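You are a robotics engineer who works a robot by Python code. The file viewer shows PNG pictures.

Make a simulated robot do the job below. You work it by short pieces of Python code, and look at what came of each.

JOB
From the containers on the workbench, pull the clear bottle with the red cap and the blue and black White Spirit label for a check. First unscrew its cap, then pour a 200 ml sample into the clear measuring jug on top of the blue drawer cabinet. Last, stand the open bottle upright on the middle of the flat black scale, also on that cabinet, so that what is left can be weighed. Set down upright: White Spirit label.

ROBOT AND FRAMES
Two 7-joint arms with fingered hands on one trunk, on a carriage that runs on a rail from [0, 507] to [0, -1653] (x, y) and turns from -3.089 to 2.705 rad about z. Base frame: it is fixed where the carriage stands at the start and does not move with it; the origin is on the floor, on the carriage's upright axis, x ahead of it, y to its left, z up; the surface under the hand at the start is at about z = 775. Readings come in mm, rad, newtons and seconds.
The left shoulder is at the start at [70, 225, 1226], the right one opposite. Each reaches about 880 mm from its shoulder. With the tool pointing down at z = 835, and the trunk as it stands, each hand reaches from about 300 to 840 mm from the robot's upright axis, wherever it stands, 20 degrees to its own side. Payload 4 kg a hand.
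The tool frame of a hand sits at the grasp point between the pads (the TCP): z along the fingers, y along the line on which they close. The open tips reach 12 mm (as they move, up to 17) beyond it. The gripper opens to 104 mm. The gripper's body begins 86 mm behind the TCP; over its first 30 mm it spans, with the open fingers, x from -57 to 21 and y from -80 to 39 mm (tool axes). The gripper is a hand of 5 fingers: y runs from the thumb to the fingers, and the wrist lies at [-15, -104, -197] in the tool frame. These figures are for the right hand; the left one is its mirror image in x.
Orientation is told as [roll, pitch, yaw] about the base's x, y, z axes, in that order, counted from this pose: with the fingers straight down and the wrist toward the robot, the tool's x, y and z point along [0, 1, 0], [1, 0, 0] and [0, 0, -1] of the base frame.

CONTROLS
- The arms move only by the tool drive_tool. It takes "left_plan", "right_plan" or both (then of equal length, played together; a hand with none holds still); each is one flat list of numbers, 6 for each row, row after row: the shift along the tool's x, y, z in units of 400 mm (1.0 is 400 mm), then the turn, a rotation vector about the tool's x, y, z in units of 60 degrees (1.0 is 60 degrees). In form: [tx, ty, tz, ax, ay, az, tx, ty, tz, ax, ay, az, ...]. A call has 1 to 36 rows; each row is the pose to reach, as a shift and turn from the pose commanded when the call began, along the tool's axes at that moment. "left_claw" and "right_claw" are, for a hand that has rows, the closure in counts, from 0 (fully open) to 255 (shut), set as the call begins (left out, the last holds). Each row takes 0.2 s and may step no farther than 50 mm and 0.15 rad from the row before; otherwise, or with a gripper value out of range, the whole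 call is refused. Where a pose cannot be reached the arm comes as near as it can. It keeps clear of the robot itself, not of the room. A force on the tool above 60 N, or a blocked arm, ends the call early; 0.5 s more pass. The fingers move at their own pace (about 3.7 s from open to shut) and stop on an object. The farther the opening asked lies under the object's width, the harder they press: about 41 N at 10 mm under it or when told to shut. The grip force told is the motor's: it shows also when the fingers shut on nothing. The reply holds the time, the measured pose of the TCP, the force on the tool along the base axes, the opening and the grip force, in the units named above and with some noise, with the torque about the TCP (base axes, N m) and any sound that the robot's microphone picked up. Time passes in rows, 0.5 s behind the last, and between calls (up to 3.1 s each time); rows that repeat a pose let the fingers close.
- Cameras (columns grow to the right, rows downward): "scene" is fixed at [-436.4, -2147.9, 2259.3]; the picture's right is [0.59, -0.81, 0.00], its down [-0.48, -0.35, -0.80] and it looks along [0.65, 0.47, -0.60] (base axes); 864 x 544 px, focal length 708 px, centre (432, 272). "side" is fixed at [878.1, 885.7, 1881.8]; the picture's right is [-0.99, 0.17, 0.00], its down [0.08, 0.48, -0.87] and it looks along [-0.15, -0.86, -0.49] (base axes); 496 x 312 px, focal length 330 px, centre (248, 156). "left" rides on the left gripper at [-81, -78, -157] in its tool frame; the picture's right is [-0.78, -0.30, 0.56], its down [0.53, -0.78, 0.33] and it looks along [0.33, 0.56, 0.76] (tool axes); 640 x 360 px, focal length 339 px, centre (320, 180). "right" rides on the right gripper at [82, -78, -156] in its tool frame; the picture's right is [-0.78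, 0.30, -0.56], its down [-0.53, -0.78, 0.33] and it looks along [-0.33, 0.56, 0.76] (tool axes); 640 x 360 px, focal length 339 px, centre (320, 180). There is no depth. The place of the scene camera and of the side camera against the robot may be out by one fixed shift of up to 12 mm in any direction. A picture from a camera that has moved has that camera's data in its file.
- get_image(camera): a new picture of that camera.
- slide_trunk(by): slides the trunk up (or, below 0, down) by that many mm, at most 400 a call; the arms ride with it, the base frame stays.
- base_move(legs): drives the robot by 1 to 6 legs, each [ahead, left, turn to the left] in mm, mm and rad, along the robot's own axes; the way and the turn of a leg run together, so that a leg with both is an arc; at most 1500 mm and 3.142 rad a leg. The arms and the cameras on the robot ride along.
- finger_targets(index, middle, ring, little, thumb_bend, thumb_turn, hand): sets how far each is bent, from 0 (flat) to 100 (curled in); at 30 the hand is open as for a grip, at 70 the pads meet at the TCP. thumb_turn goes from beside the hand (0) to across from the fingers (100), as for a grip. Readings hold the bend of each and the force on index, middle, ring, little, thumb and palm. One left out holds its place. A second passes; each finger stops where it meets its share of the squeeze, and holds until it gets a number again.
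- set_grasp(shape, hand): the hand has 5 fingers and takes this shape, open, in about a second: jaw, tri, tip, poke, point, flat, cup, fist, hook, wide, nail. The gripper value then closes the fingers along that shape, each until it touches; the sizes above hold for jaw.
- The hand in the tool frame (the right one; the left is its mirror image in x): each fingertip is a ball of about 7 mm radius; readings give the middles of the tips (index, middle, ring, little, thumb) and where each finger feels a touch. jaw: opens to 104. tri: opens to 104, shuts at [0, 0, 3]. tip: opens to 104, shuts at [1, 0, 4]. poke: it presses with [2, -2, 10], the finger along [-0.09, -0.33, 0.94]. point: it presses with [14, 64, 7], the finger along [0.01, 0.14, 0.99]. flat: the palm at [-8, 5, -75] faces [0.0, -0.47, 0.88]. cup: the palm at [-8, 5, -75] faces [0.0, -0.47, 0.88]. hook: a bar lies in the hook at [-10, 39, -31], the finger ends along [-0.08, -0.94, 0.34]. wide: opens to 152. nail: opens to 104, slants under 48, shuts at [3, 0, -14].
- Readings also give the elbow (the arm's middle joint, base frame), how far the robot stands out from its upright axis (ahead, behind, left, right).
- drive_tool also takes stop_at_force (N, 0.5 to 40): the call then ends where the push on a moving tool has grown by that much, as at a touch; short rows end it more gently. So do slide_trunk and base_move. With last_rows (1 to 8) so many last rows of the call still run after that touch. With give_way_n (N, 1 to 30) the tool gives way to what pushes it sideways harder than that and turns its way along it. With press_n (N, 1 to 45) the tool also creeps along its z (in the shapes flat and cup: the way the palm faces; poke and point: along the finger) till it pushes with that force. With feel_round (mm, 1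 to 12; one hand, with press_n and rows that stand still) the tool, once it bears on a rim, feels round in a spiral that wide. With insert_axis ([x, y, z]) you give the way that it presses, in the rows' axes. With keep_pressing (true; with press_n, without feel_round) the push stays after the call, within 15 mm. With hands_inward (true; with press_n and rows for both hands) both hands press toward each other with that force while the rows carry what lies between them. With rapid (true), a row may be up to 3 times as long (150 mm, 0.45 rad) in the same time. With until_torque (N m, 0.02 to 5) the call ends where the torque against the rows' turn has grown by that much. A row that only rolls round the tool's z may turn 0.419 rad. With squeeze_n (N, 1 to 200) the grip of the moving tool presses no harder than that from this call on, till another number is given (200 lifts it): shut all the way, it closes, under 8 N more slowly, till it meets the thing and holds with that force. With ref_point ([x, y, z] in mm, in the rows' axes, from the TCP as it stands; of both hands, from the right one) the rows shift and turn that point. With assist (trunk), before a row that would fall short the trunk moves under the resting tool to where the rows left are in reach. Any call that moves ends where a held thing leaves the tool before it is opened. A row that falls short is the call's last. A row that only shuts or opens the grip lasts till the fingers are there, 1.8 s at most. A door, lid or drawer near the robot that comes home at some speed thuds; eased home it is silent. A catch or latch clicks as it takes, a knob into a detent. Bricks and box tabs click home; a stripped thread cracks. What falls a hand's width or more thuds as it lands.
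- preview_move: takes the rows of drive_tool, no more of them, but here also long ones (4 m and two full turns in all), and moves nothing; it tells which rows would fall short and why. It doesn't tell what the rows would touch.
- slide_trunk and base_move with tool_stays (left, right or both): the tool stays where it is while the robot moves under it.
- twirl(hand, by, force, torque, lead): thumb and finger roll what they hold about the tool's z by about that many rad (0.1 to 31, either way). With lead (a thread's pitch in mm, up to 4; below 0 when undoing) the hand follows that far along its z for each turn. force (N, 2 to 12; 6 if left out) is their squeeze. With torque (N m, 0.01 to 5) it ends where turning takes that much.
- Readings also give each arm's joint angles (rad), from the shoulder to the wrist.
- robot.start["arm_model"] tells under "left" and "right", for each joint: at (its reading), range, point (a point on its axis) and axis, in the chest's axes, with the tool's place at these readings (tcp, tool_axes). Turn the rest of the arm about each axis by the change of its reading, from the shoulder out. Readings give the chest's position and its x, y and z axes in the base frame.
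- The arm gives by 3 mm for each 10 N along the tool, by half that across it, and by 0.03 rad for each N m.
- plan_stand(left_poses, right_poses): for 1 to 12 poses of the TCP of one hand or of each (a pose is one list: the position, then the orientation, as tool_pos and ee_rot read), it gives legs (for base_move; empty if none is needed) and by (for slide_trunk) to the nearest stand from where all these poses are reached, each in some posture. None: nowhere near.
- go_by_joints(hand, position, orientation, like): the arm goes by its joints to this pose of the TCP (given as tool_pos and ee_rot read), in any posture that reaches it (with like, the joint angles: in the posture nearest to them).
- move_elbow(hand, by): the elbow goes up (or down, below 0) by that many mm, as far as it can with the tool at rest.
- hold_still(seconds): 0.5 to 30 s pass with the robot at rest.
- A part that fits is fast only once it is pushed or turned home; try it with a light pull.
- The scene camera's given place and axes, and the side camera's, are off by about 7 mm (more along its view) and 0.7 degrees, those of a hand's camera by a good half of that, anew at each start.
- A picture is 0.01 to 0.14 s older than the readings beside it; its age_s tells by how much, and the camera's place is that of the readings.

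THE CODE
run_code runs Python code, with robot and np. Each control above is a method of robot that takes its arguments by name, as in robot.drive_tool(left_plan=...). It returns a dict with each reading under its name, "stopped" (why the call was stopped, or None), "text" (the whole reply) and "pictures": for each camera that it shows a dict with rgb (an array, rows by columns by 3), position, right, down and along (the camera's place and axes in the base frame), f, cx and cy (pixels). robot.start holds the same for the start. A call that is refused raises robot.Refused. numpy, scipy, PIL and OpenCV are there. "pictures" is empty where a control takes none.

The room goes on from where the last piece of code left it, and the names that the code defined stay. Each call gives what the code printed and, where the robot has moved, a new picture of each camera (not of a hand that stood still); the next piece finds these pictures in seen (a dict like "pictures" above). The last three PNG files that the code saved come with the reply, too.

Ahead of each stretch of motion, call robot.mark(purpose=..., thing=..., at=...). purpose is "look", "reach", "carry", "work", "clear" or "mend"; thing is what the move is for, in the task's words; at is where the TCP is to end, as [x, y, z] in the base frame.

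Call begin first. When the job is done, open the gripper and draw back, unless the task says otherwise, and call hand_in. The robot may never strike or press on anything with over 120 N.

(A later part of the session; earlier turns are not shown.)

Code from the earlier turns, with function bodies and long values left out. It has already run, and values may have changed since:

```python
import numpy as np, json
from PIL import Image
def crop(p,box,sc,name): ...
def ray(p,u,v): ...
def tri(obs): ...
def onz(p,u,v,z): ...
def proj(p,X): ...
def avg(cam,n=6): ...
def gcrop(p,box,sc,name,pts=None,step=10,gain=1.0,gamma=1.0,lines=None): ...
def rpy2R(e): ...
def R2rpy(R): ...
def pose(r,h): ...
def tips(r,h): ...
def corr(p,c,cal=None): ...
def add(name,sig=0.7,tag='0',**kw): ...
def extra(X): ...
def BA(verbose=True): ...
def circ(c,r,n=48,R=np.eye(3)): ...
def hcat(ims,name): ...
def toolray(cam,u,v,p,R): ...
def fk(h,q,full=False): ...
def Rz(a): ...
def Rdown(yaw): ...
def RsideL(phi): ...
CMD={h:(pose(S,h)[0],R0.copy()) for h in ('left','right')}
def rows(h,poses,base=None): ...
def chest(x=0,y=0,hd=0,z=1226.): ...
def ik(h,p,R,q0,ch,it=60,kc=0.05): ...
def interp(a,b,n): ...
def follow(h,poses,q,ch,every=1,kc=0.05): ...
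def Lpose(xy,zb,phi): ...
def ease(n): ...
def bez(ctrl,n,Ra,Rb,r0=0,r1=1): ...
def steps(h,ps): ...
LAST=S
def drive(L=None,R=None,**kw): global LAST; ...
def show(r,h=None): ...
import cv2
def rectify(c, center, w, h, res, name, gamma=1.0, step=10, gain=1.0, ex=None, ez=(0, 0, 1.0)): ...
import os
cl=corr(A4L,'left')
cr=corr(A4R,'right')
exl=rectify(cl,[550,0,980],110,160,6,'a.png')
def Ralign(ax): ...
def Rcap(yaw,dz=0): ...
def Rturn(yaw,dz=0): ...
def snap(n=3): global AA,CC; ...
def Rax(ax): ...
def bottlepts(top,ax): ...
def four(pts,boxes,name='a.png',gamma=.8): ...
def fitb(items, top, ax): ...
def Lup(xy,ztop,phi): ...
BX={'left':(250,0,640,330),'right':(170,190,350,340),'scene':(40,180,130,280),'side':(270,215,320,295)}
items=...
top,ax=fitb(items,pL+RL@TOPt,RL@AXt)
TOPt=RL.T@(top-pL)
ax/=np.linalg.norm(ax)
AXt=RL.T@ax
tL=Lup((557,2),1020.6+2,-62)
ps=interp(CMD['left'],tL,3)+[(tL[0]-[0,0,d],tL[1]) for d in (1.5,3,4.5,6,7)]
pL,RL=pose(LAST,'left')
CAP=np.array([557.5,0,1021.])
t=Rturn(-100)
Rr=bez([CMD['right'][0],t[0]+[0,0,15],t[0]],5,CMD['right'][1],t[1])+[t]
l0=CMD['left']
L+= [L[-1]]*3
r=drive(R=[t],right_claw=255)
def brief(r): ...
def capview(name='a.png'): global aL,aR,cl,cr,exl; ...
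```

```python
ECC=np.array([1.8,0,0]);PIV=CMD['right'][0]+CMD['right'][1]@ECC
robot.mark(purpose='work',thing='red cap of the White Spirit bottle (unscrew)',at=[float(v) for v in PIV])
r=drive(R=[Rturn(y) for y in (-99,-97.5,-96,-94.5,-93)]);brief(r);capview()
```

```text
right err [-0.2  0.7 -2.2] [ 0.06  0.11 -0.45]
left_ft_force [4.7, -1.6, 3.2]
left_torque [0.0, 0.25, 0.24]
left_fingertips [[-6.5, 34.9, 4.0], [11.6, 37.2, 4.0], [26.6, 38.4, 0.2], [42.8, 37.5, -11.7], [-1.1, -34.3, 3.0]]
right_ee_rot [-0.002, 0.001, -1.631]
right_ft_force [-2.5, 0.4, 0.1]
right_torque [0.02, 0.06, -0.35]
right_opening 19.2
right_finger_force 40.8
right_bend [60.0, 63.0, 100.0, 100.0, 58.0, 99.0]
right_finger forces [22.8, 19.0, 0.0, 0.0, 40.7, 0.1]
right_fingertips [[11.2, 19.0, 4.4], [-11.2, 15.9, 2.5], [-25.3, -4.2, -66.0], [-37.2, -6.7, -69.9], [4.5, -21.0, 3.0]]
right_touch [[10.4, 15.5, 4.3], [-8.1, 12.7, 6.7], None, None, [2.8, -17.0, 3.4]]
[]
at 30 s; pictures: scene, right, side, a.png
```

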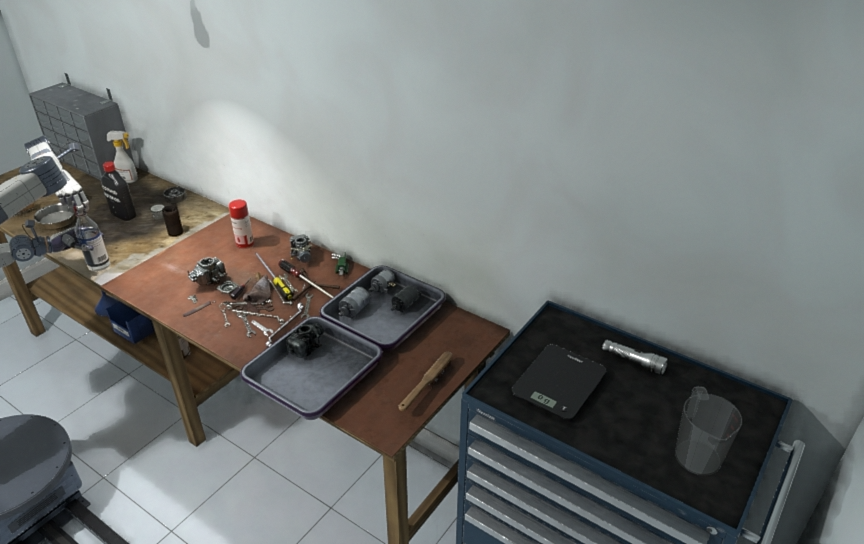

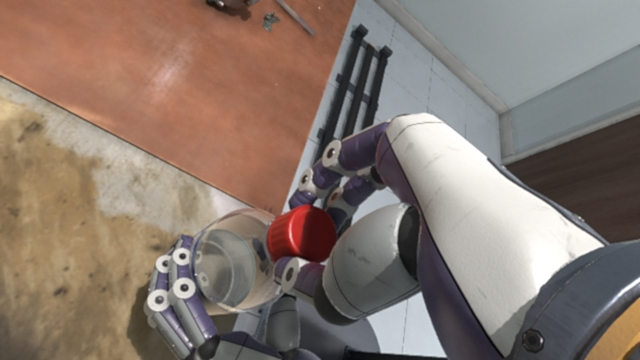

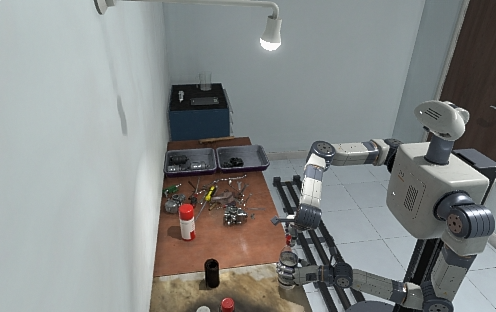

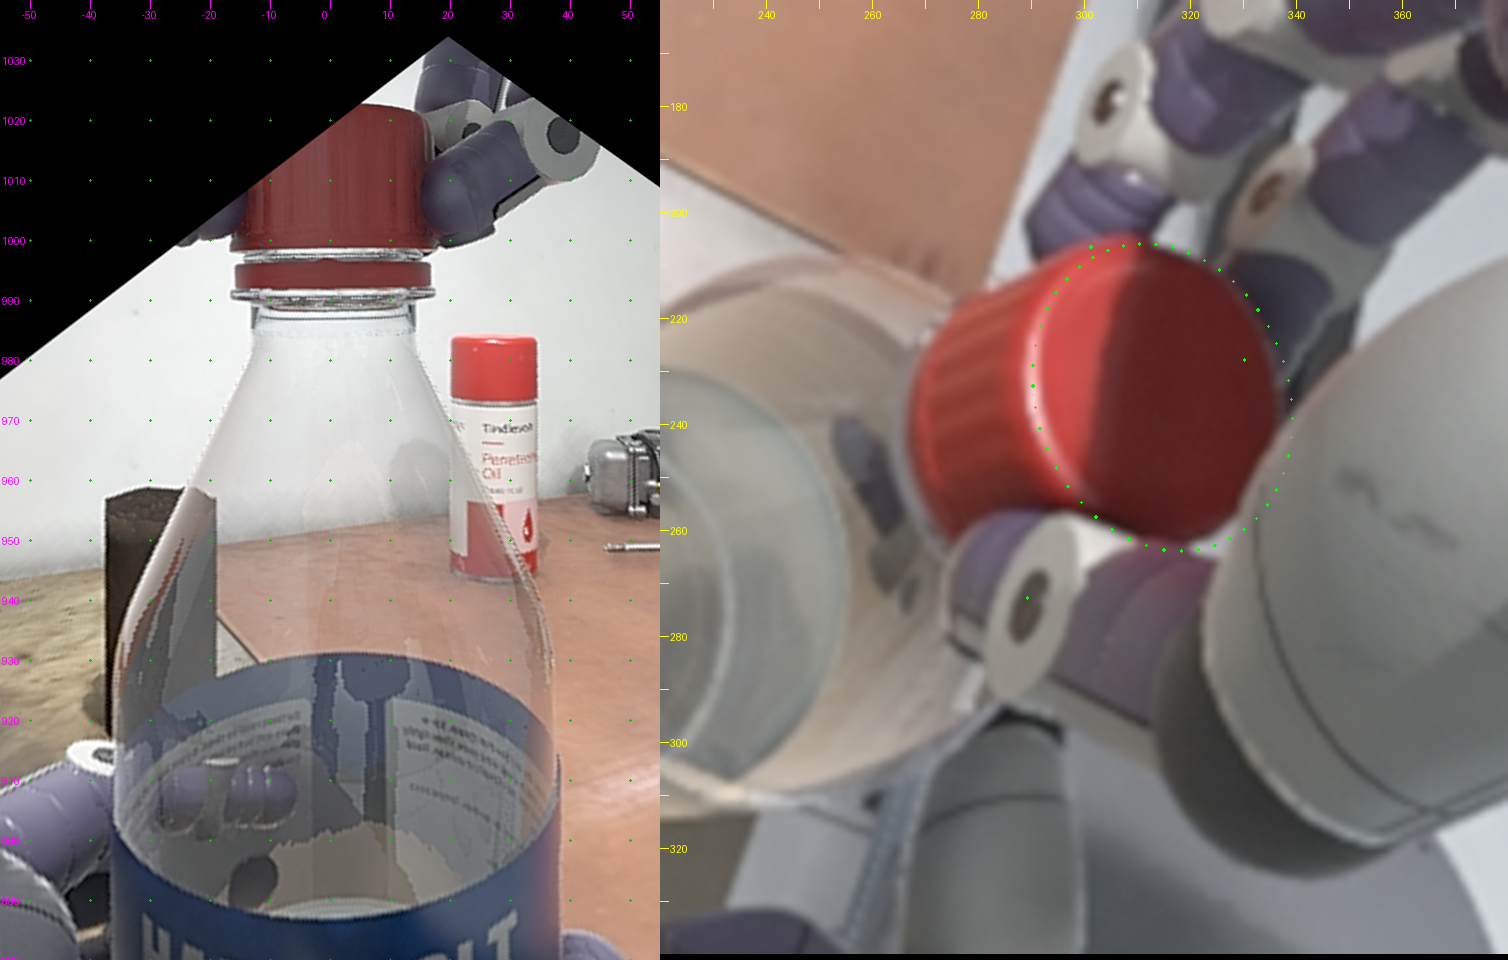

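```python
r=drive(R=[Rturn(y) for y in (-92,-90.5,-89,-87.5,-86.5)]);brief(r);capview()
```

```text
right err [-0.1  0.6 -0.6] [ 0.07 -0.17 -0.7 ]
left_ft_force [3.4, -1.1, 3.8]
left_torque [-0.03, 0.27, 0.32]
left_fingertips [[-6.5, 34.9, 4.0], [11.6, 37.2, 4.0], [26.6, 38.4, 0.2], [43.4, 38.5, -13.4], [0.0, -34.4, 2.2]]
right_ee_rot [0.003, 0.001, -1.522]
right_ft_force [-2.1, 0.1, 0.3]
right_torque [-0.02, 0.07, -0.34]
right_opening 19.4
right_finger_force 41.1
right_bend [59.0, 65.0, 100.0, 100.0, 58.0, 100.0]
right_finger forces [24.7, 21.7, 0.0, 0.1, 37.6, 0.1]
right_fingertips [[7.6, 20.6, 4.4], [-13.9, 13.7, 3.2], [-25.3, -4.2, -66.0], [-37.2, -6.7, -69.9], [1.7, -20.1, 1.8]]
right_touch [[7.8, 16.2, 4.5], [-10.8, 11.5, 5.4], None, None, [1.9, -16.4, 2.4]]
[]
at 32 s; pictures: scene, right, side, a.png
```

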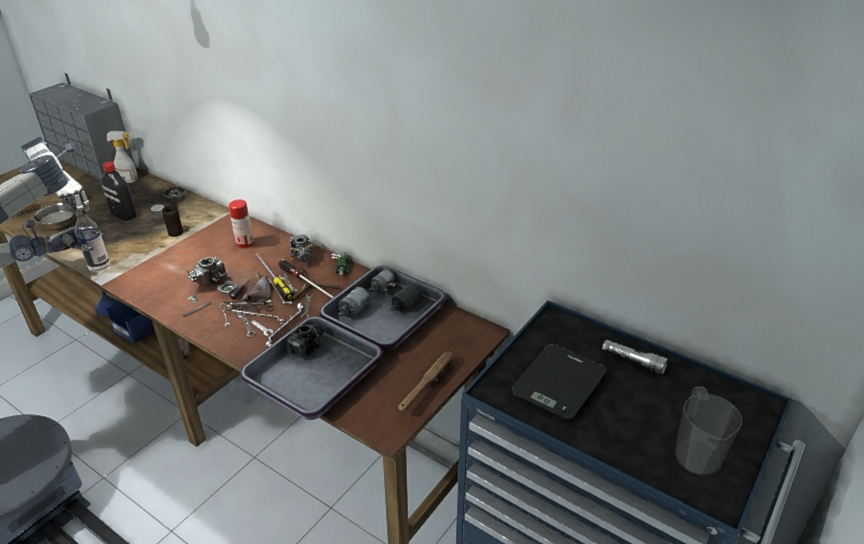

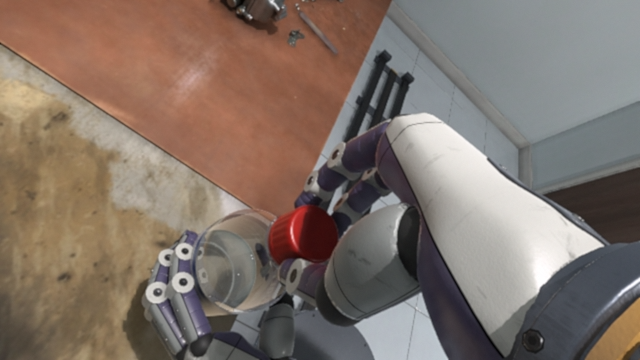

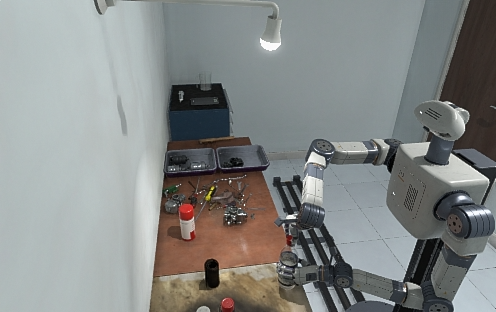

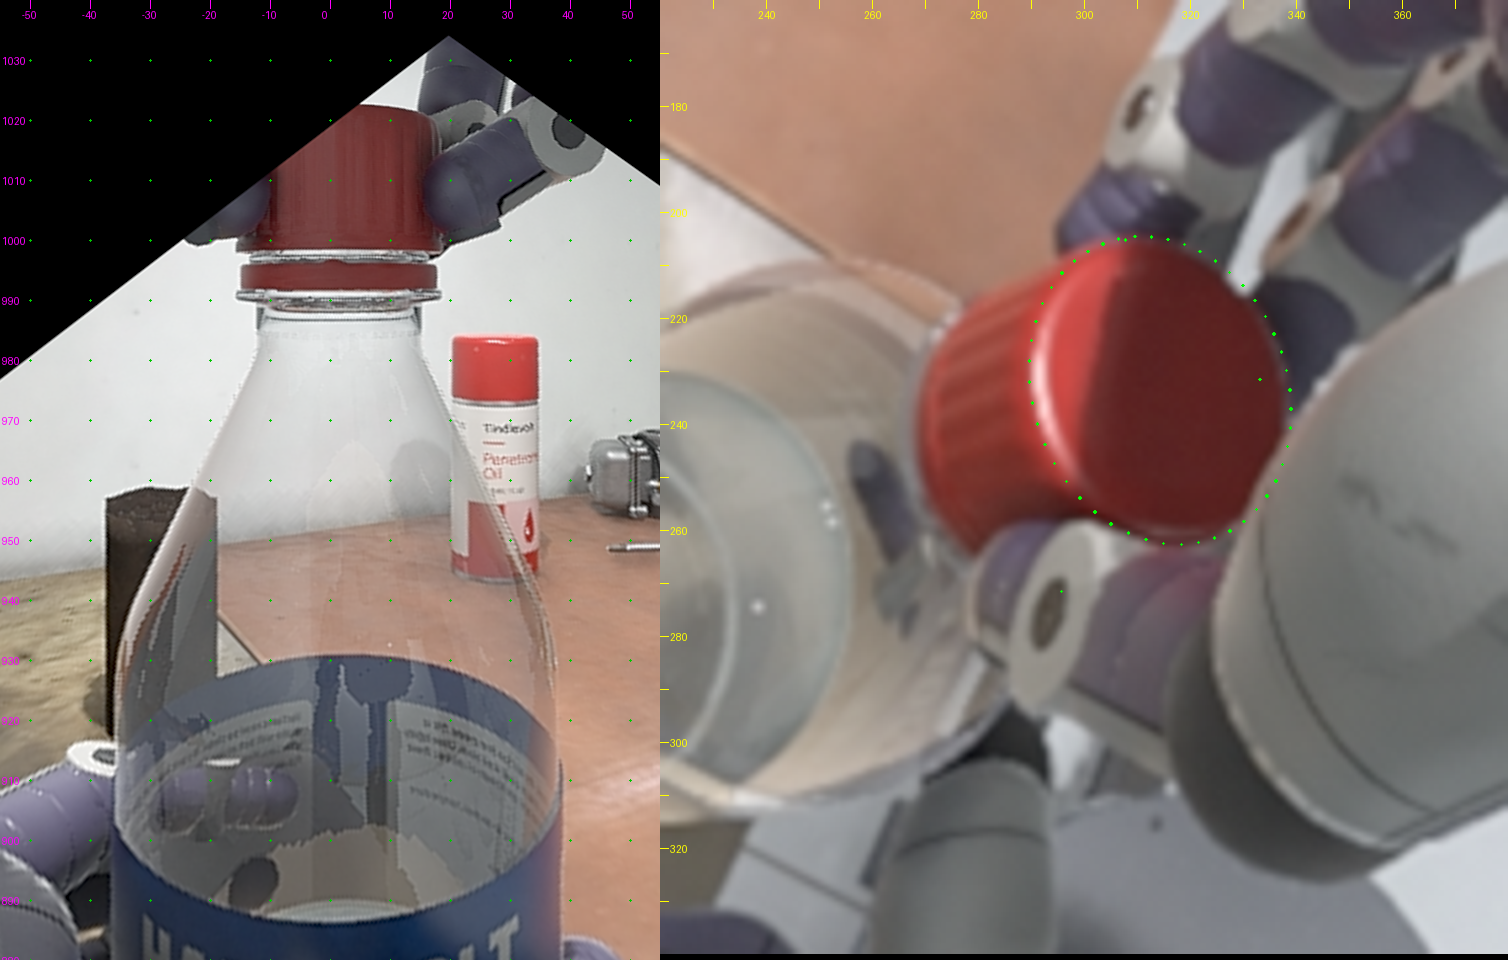

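```python
def unwrap(c,cen,r,z0,z1,a0=-60,a1=60,da=0.25):
    d=c['position'][:2]-np.array(cen[:2]);base=np.arctan2(d[1],d[0])
    A=base+np.radians(np.arange(a0,a1,da));Z=np.arange(z1,z0,-0.2)
    G=np.stack([np.broadcast_to(cen[0]+r*np.cos(A),(len(Z),len(A))),np.broadcast_to(cen[1]+r*np.sin(A),(len(Z),len(A))),np.broadcast_to(Z[:,None],(len(Z),len(A)))],2)
    uv=proj(c,G.reshape(-1,3)).reshape(len(Z),len(A),2).astype(np.float32)-0.5
    return cv2.remap(c['rgb'].astype(np.float32),uv[...,0],uv[...,1],cv2.INTER_CUBIC)
from scipy.ndimage import gaussian_filter
def ringcentre(c):
    cen=np.array([CAP[0],CAP[1],994.]);d=cen-c['position'];ex=np.cross(d,[0,0,1]);ex/=np.linalg.norm(ex)
    xs=np.arange(-25,22,0.1);uv=proj(c,cen+xs[:,None]*ex).astype(np.float32)-.5
    v=cv2.remap(c['rgb'].astype(np.float32),uv[None,:,0],uv[None,:,1],cv2.INTER_LINEAR)[0]
    m=xs[v[:,1]<120];m=m[m<20];return cen+ex*(m.min()+m.max())/2
HIST=[]
def ribs(cs,name='b.png'):
    ims=[]
    for c in cs:
        cen=ringcentre(c);w=unwrap(c,cen,16.8,1001,1013)[...,0]
        hp=w-gaussian_filter(w,(0,20));pr=hp.mean(0)
        a=np.arange(-60,60,.25);sel=abs(a)<32
        best=max((abs((pr[sel]*np.exp(-1j*np.radians(a[sel])*N)).mean()),N) for N in range(20,60))
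        print(best,{N:round(float(-np.degrees(np.angle((pr[sel]*np.exp(-1j*np.radians(a[sel])*N)).mean()))/N),1) for N in (best[1],)})
        ims.append(np.clip(128+25*hp,0,255));ims.append(np.zeros((3,hp.shape[1])))
    im=Image.fromarray(np.vstack(ims).astype(np.uint8));im.resize((im.width*2,im.height*2)).save(name)
HIST=[CC['left'],corr(avg('left',8)[0],'left')]
ribs(HIST)
```

```text
(np.float64(0.4678397861788124), 26) {26: -4.3}
(np.float64(0.9994429546026705), 27) {27: -1.7}
at 32 s; pictures: b.png
```

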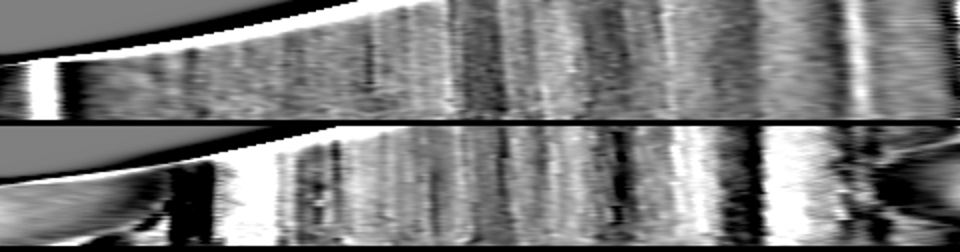

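```python
def unwrapA(c,cen,r,z0,z1,a0,a1,da=0.25):
    A=np.radians(np.arange(a0,a1,da));Z=np.arange(z1,z0,-0.25)
    G=np.stack([np.broadcast_to(cen[0]+r*np.cos(A),(len(Z),len(A))),np.broadcast_to(cen[1]+r*np.sin(A),(len(Z),len(A))),np.broadcast_to(Z[:,None],(len(Z),len(A)))],2)
    uv=proj(c,G.reshape(-1,3)).reshape(len(Z),len(A),2).astype(np.float32)-0.5
    return cv2.remap(c['rgb'].astype(np.float32),uv[...,0],uv[...,1],cv2.INTER_CUBIC)
def ribsR(cs,name='b.png',a0=-20,a1=110):
    ims=[]
    for c in cs:
        w=unwrapA(c,CAP,16.8,1002,1016,a0,a1)[...,0];hp=w-gaussian_filter(w,(0,24));pr=hp.mean(0);a=np.arange(a0,a1,.25)
        d=c['position'][:2]-CAP[:2];b=np.degrees(np.arctan2(d[1],d[0]));W=np.exp(-((a-b)/28)**4)
        sp={N:(pr*W*np.exp(-1j*np.radians(a)*N)).mean() for N in range(16,40)};N=max(sp,key=lambda n:abs(sp[n]))
        print(round(b),N,round(abs(sp[N]),2),'phase24',round(float(-np.degrees(np.angle(sp[24]))/24),1))
        ims+=[np.clip(128+14*hp,0,255),np.zeros((3,hp.shape[1]))]
    im=Image.fromarray(np.vstack(ims).astype(np.uint8));im.resize((im.width*2,im.height*2)).save(name)
HR=[CC['right'],corr(avg('right',6)[0],'right')]
ribsR(HR)
```

```text
35 24 0.71 phase24 -1.2
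49 22 0.64 phase24 -1.3
at 32 s; pictures: b.png
```

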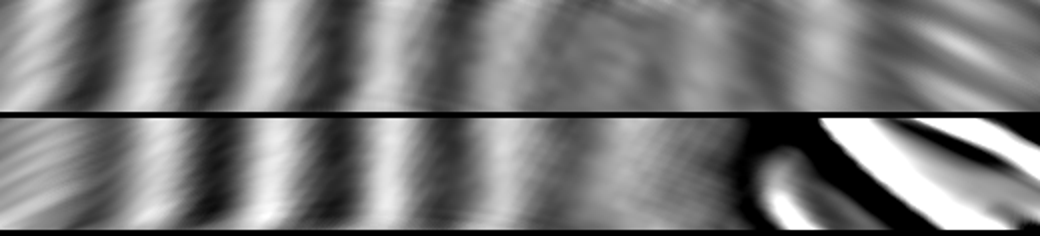

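```python
ps=[]
for i,y in enumerate((-85.5,-84,-82.5,-81.5,-80.5)):
    ECC=np.array([1.8+0.35*(i+1),0,0]);ps.append(Rturn(y))
r=drive(R=ps);brief(r);capview()
HR.append(corr(avg('right',6)[0],'right'));ribsR(HR)
```

```text
right err [-0.9  1.3 -0.6] [-0.01  0.06 -0.75]
left_ft_force [2.9, -0.6, 4.5]
left_torque [-0.01, 0.29, 0.46]
left_fingertips [[-6.5, 34.9, 4.0], [11.6, 37.2, 4.0], [26.6, 38.4, 0.2], [43.4, 38.5, -13.4], [0.0, -34.4, 2.2]]
right_ee_rot [-0.001, 0.0, -1.418]
right_ft_force [-1.9, -0.5, 0.6]
right_torque [-0.08, 0.13, -0.56]
right_opening 19.2
right_finger_force 40.4
right_bend [59.0, 66.0, 100.0, 100.0, 58.0, 100.0]
right_finger forces [25.1, 27.0, 0.1, 0.0, 36.8, 0.0]
right_fingertips [[7.6, 20.6, 4.4], [-12.1, 13.5, 3.3], [-25.3, -4.2, -66.0], [-37.2, -6.7, -69.9], [1.3, -20.5, 1.4]]
right_touch [[6.9, 16.9, 3.8], [-9.3, 10.5, 7.3], None, None, [1.6, -16.2, 2.1]]
[]
35 24 0.71 phase24 -1.2
49 22 0.64 phase24 -1.3
56 23 0.54 phase24 -1.8
at 34 s; pictures: scene, right, side, a.png, b.png
```

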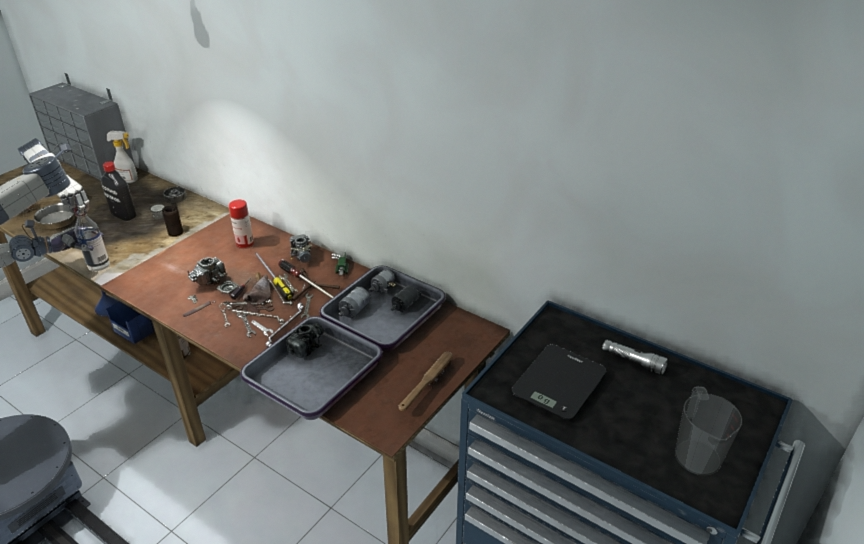

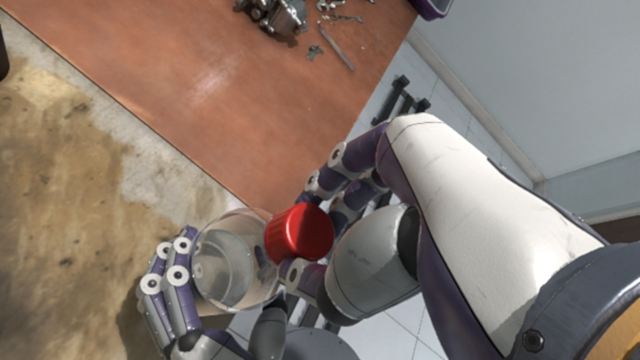

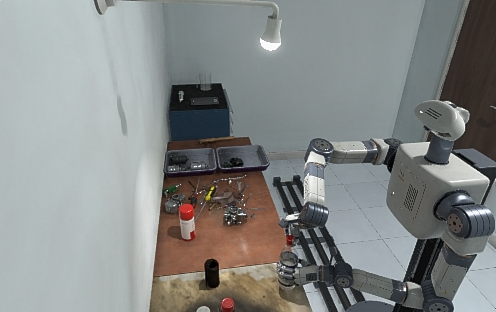

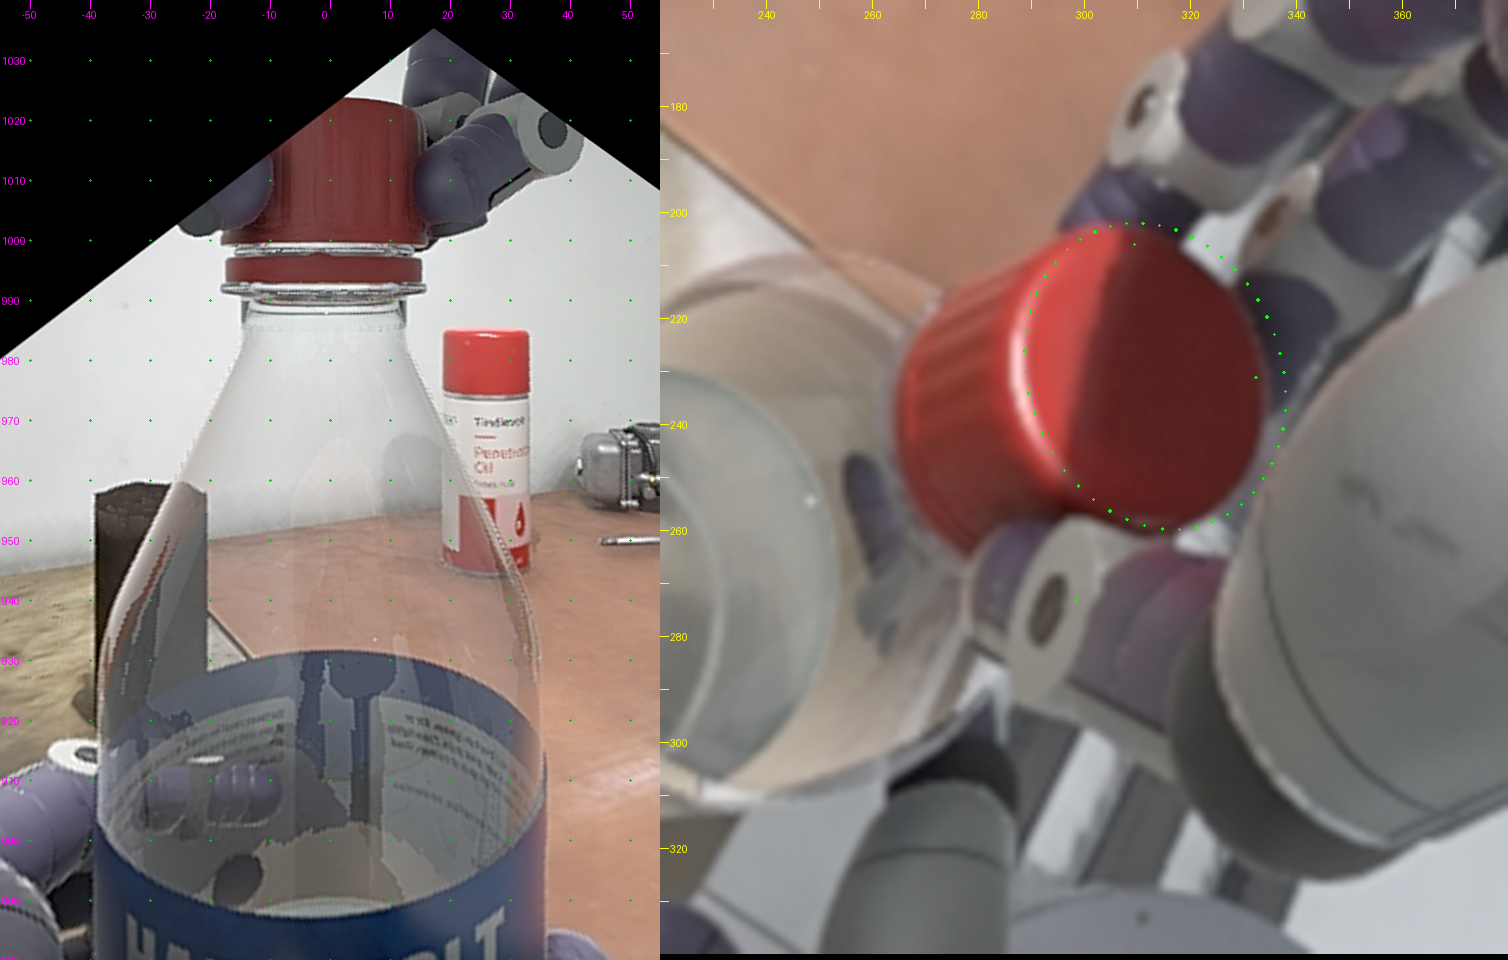

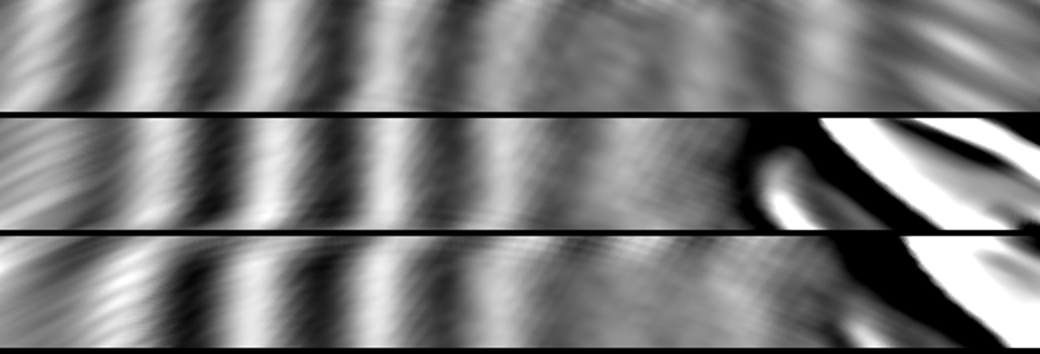

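```python
ps=[]
for i,y in enumerate((-79.5,-78,-76.5,-75.5,-74.5)):
    ECC=np.array([3.55+0.15*(i+1),0,0]);ps.append(Rturn(y))
r=drive(R=ps);brief(r);capview()
HR.append(corr(avg('right',6)[0],'right'));ribsR(HR)
```

```text
right err [ 2.  -2.3  0. ] [-0.15 -0.1  -0.84]
STOPPED stopped in row 5 (right hand): the held thing left the tool; the commanded pose is now the measured one
left_ft_force [-2.2, 5.4, 2.8]
left_torque [-0.29, 0.03, 0.04]
left_fingertips [[-5.8, 31.2, 2.7], [9.3, 34.2, 4.0], [26.7, 37.4, 0.0], [43.6, 38.2, -11.6], [0.2, -32.4, 2.6]]
right_ee_rot [0.001, -0.003, -1.315]
right_ft_force [1.3, -3.5, -2.5]
right_torque [0.03, -0.02, -0.03]
right_opening 0.0
right_finger_force 41.1
right_bend [77.0, 71.0, 100.0, 100.0, 78.0, 100.0]
right_finger forces [3.8, 0.1, 0.1, 0.1, 0.0, 0.0]
right_fingertips [[4.0, -12.2, -4.3], [-8.3, 7.0, 2.4], [-25.3, -4.2, -66.0], [-37.2, -6.7, -69.9], [-13.1, 14.6, -10.0]]
right_touch [[3.7, -17.3, -4.2], None, None, None, None]
['stopped in row 5 (right hand): the held thing left the tool; the commanded pose is now the measured one']
35 24 0.71 phase24 -1.2
49 22 0.64 phase24 -1.3
56 23 0.54 phase24 -1.8
61 16 0.84 phase24 0.1
at 35 s; pictures: scene, right, left, side, a.png, b.png
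```

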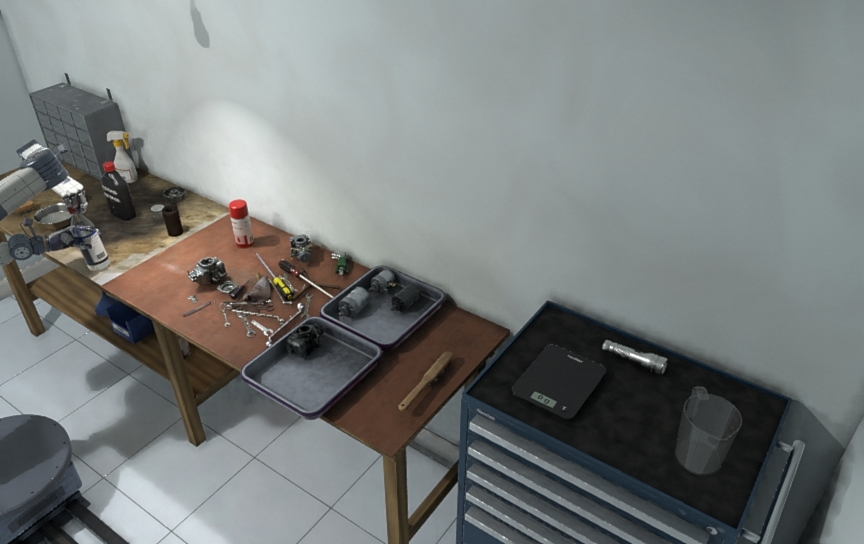

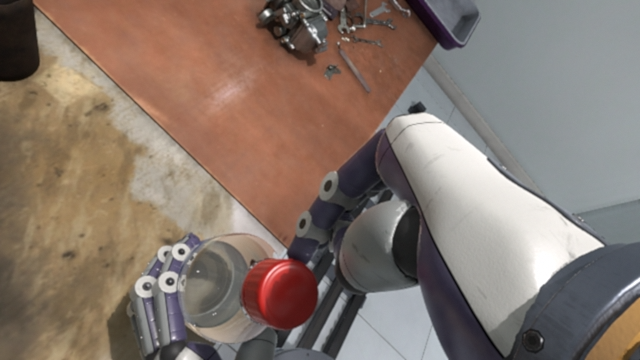

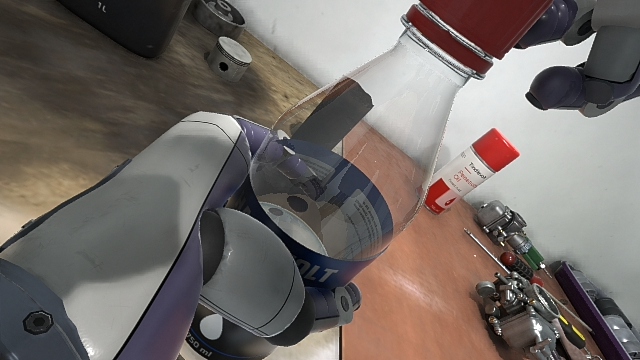

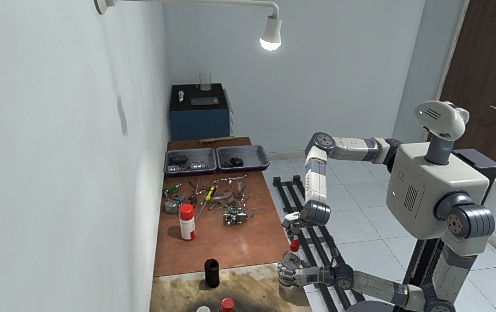

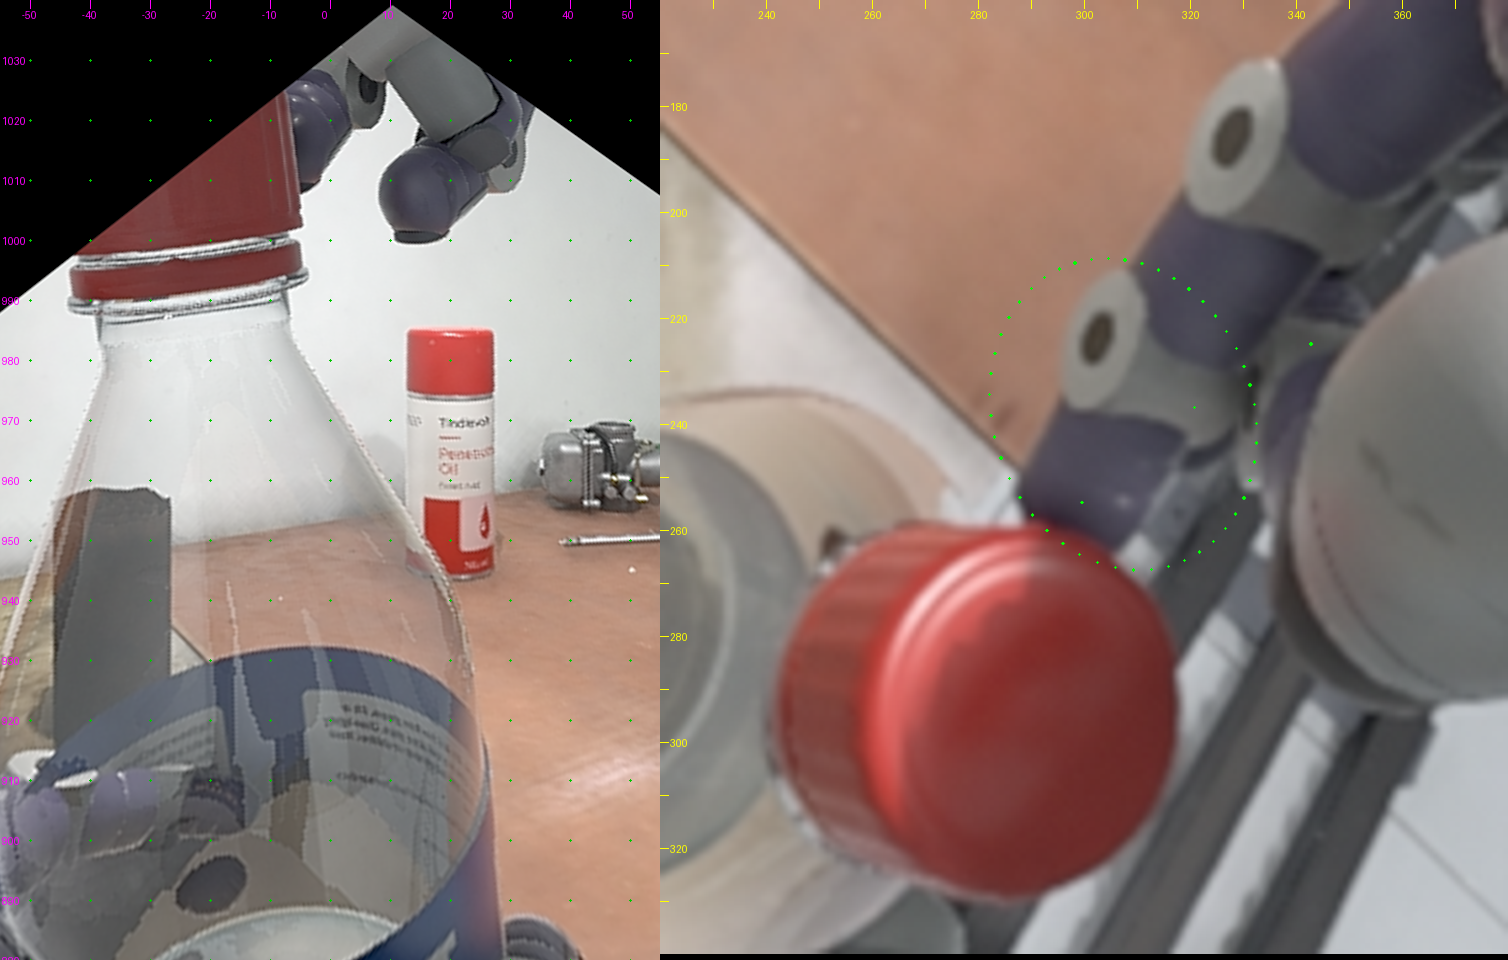

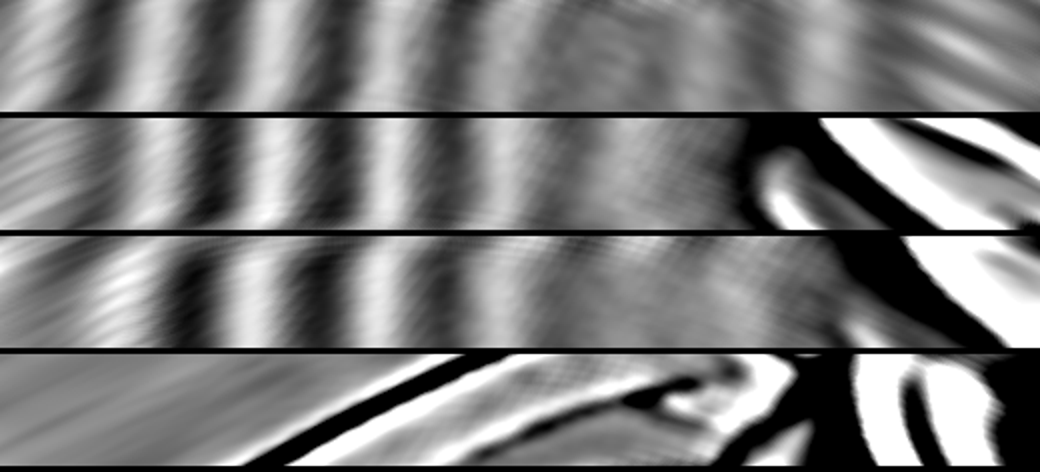

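```python
pR,RR=CMD['right']
tR=(np.array([556,-8,1062.]),RR)
Rr=bez([pR,pR+RR@[0,25,-2],pR+RR@[0,22,-35],tR[0]],8,RR,RR)
robot.mark(purpose='mend',thing='red cap of the White Spirit bottle (slipped out of the fingers)',at=[float(v) for v in tR[0]])
r=drive(R=Rr);show(r)
snap()
pL,RL=pose(LAST,'left')
BX={'left':(220,0,610,330),'right':(160,210,340,360),'scene':(40,180,130,280),'side':(270,215,320,295)}
four(bottlepts(CAP,[0,0,1]),BX)
```

```text
right err [-1.5 -0.1 -1.5] [ 0.22  0.06 -0.  ]
time: 37.5
left_tool_pos: [564.0, -10.3, 882.5]
left_ee_rot: [-1.332, -0.036, 0.486]
left_ft_force: [-1.2, -2.0, 0.8]
left_torque: [-0.05, 0.03, -0.01]
left_opening: 48.0
left_finger_force: 35.9
left_shape: wide
left_bend: [51.0, 49.0, 47.0, 48.0, 55.0, 100.0]
left_finger forces: [20.7, 7.7, 5.8, 3.1, 39.6, 0.0]
left_fingertips: [[-5.8, 31.2, 2.7], [10.5, 33.7, 3.8], [26.8, 37.7, -0.5], [43.0, 39.4, -11.6], [1.2, -32.4, 1.7]]
left_touch: [[-7.4, 37.5, -25.8], [11.5, 29.8, 1.9], [26.5, 33.5, -1.4], [43.4, 34.9, -12.4], [2.4, -28.9, -4.6]]
left_joint angles: [0.0, 0.082, -0.422, 1.745, 0.026, -0.311, 1.445]
left_elbow: [86.5, 246.3, 887.4]
right_tool_pos: [554.5, -8.1, 1060.5]
right_ee_rot: [0.001, 0.001, -1.315]
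right_ft_force: [0.3, -0.4, 0.2]
right_torque: [-0.01, -0.02, -0.03]
right_opening: 1.2
right_finger_force: 20.5
right_shape: tri
right_bend: [72.0, 73.0, 98.0, 99.0, 66.0, 100.0]
right_finger forces: [0.0, 0.1, 0.1, 0.0, 0.0, 0.0]
right_fingertips: [[8.4, -2.1, 1.5], [-10.0, -2.9, 0.6], [-25.3, -6.7, -58.6], [-35.2, -8.6, -65.4], [-0.3, -4.4, -1.7]]
right_joint angles: [1.908, -0.024, -1.936, 1.325, -1.497, 1.854, -0.6]
right_elbow: [391.8, -195.6, 1327.9]
right joints allow a turn about the tool's z of: [3.84, -2.269]
trunk travel left (down, up): [-721.0, 219.0]
robot x, y, heading: [2.4, -0.8, 0.002]
stands out: [611.0, 228.0, 727.0, 1873.0]
chest position: [-0.5, 0.5, 1226.1]
chest axes: [[1.0, 0.0, 0.0], [0.0, 1.0, 0.0003], [0.0, -0.0003, 1.0]]
at 37 s; pictures: scene, right, side, a.png
```

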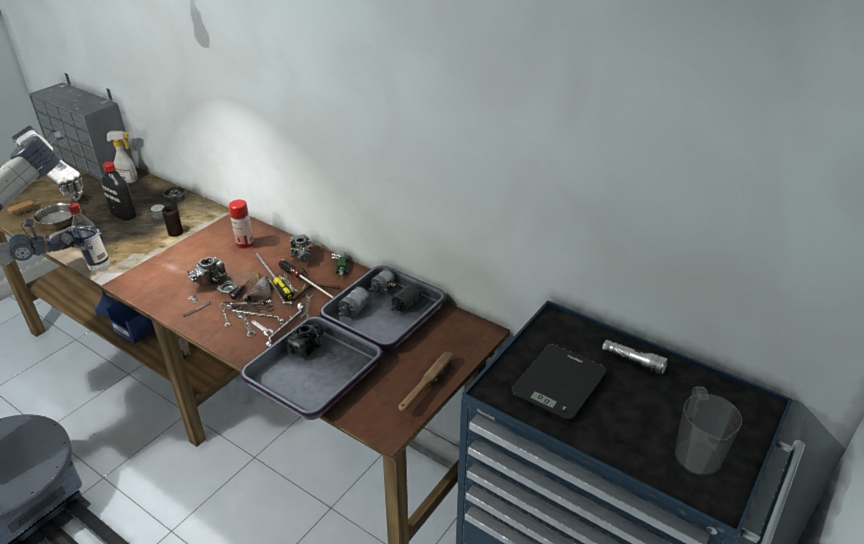

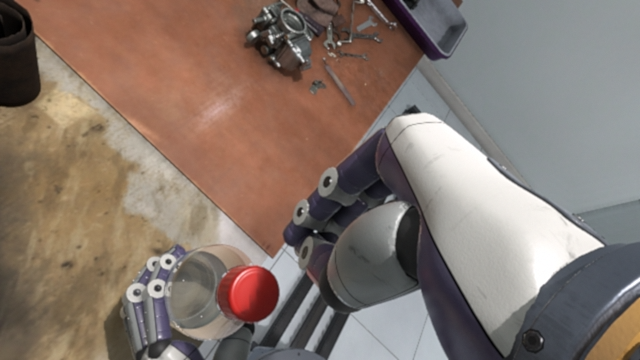

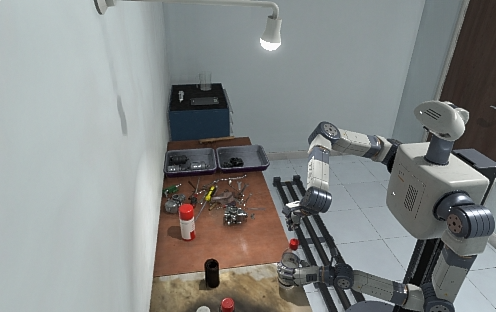

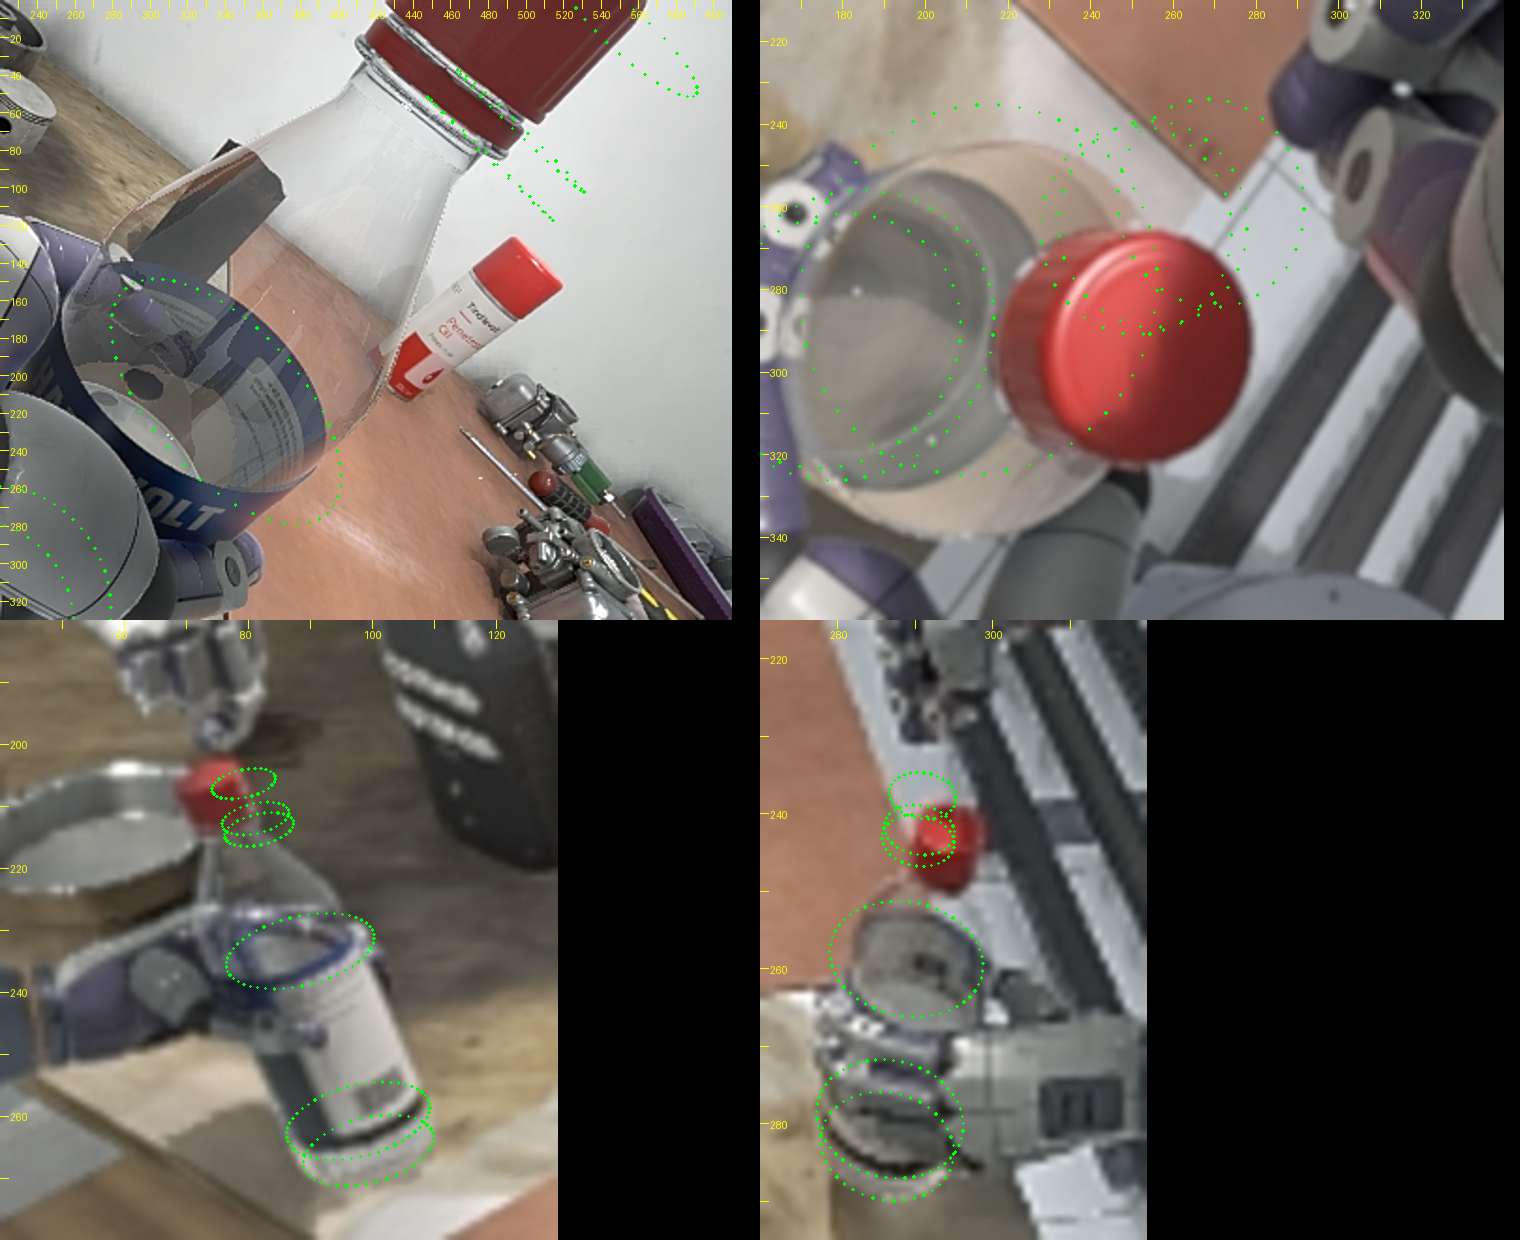

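```python
items=[('left',29.5,0,[(448.5,52)],2),('left',108,37,[(285,139),(253,172),(272,222),(310,260),(350,273),(392,232),(372,185),(330,150)],3),
('right',0,0,[(253.5,293.5)],2),('scene',245,36,[(97,271),(89.5,268),(109,265)],.7),('scene',224,38.3,[(95,266.5),(107.5,260)],.7),('scene',0,0,[(74,205)],.7),('side',0,0,[(294.6,242)],.7)]
top,ax=fitb(items,CAP+[-5,20,0],np.array([-.02,.08,1]));print(top,ax,np.degrees(np.arccos(ax[2])),top-245*ax)
TOPt=RL.T@(top-pL);AXt=RL.T@ax;print(TOPt,AXt)
now=corr(avg('left',8)[0],'left')
ims=[]
for c,t_,a_ in [(HIST[0],CAP,np.array([0,0,1.])),(HIST[1],CAP,np.array([0,0,1.])),(now,top,ax)]:
    rectify(c,t_-25*a_,44,16,26,'t.png',gamma=.7,step=2,ez=a_);ims.append(Image.open('t.png').copy())
    d=c['position']-(t_-25*a_);print(np.degrees(np.arcsin(d@a_/np.linalg.norm(d))))
o=Image.new('RGB',(ims[0].width,ims[0].height*3))
for i,m in enumerate(ims):o.paste(m,(0,i*m.height))
o.save('a.png');os.remove('t.png')
```

```text
[-0.1  0.2  1.3  0.3  0.7  2.1  1.8  0.5  1.3  1.6  0.8  0.9  0.1 -0.3
 -0.3  0.4 -0.3 -0.7 -0.1 -0.4 -0.1]
[ 551.44356466   23.82998175 1021.44305118] [-0.02271039  0.11248047  0.99339437] 6.589219315523163 [557.00760971  -3.72773235 778.06142945]
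[-126.21823341    9.83709837  -67.82241697] [-0.93741093  0.06819155 -0.34148303]
-1.7190097479468252
-1.502464352954826
2.401992059808009
at 37 s; pictures: a.png
```

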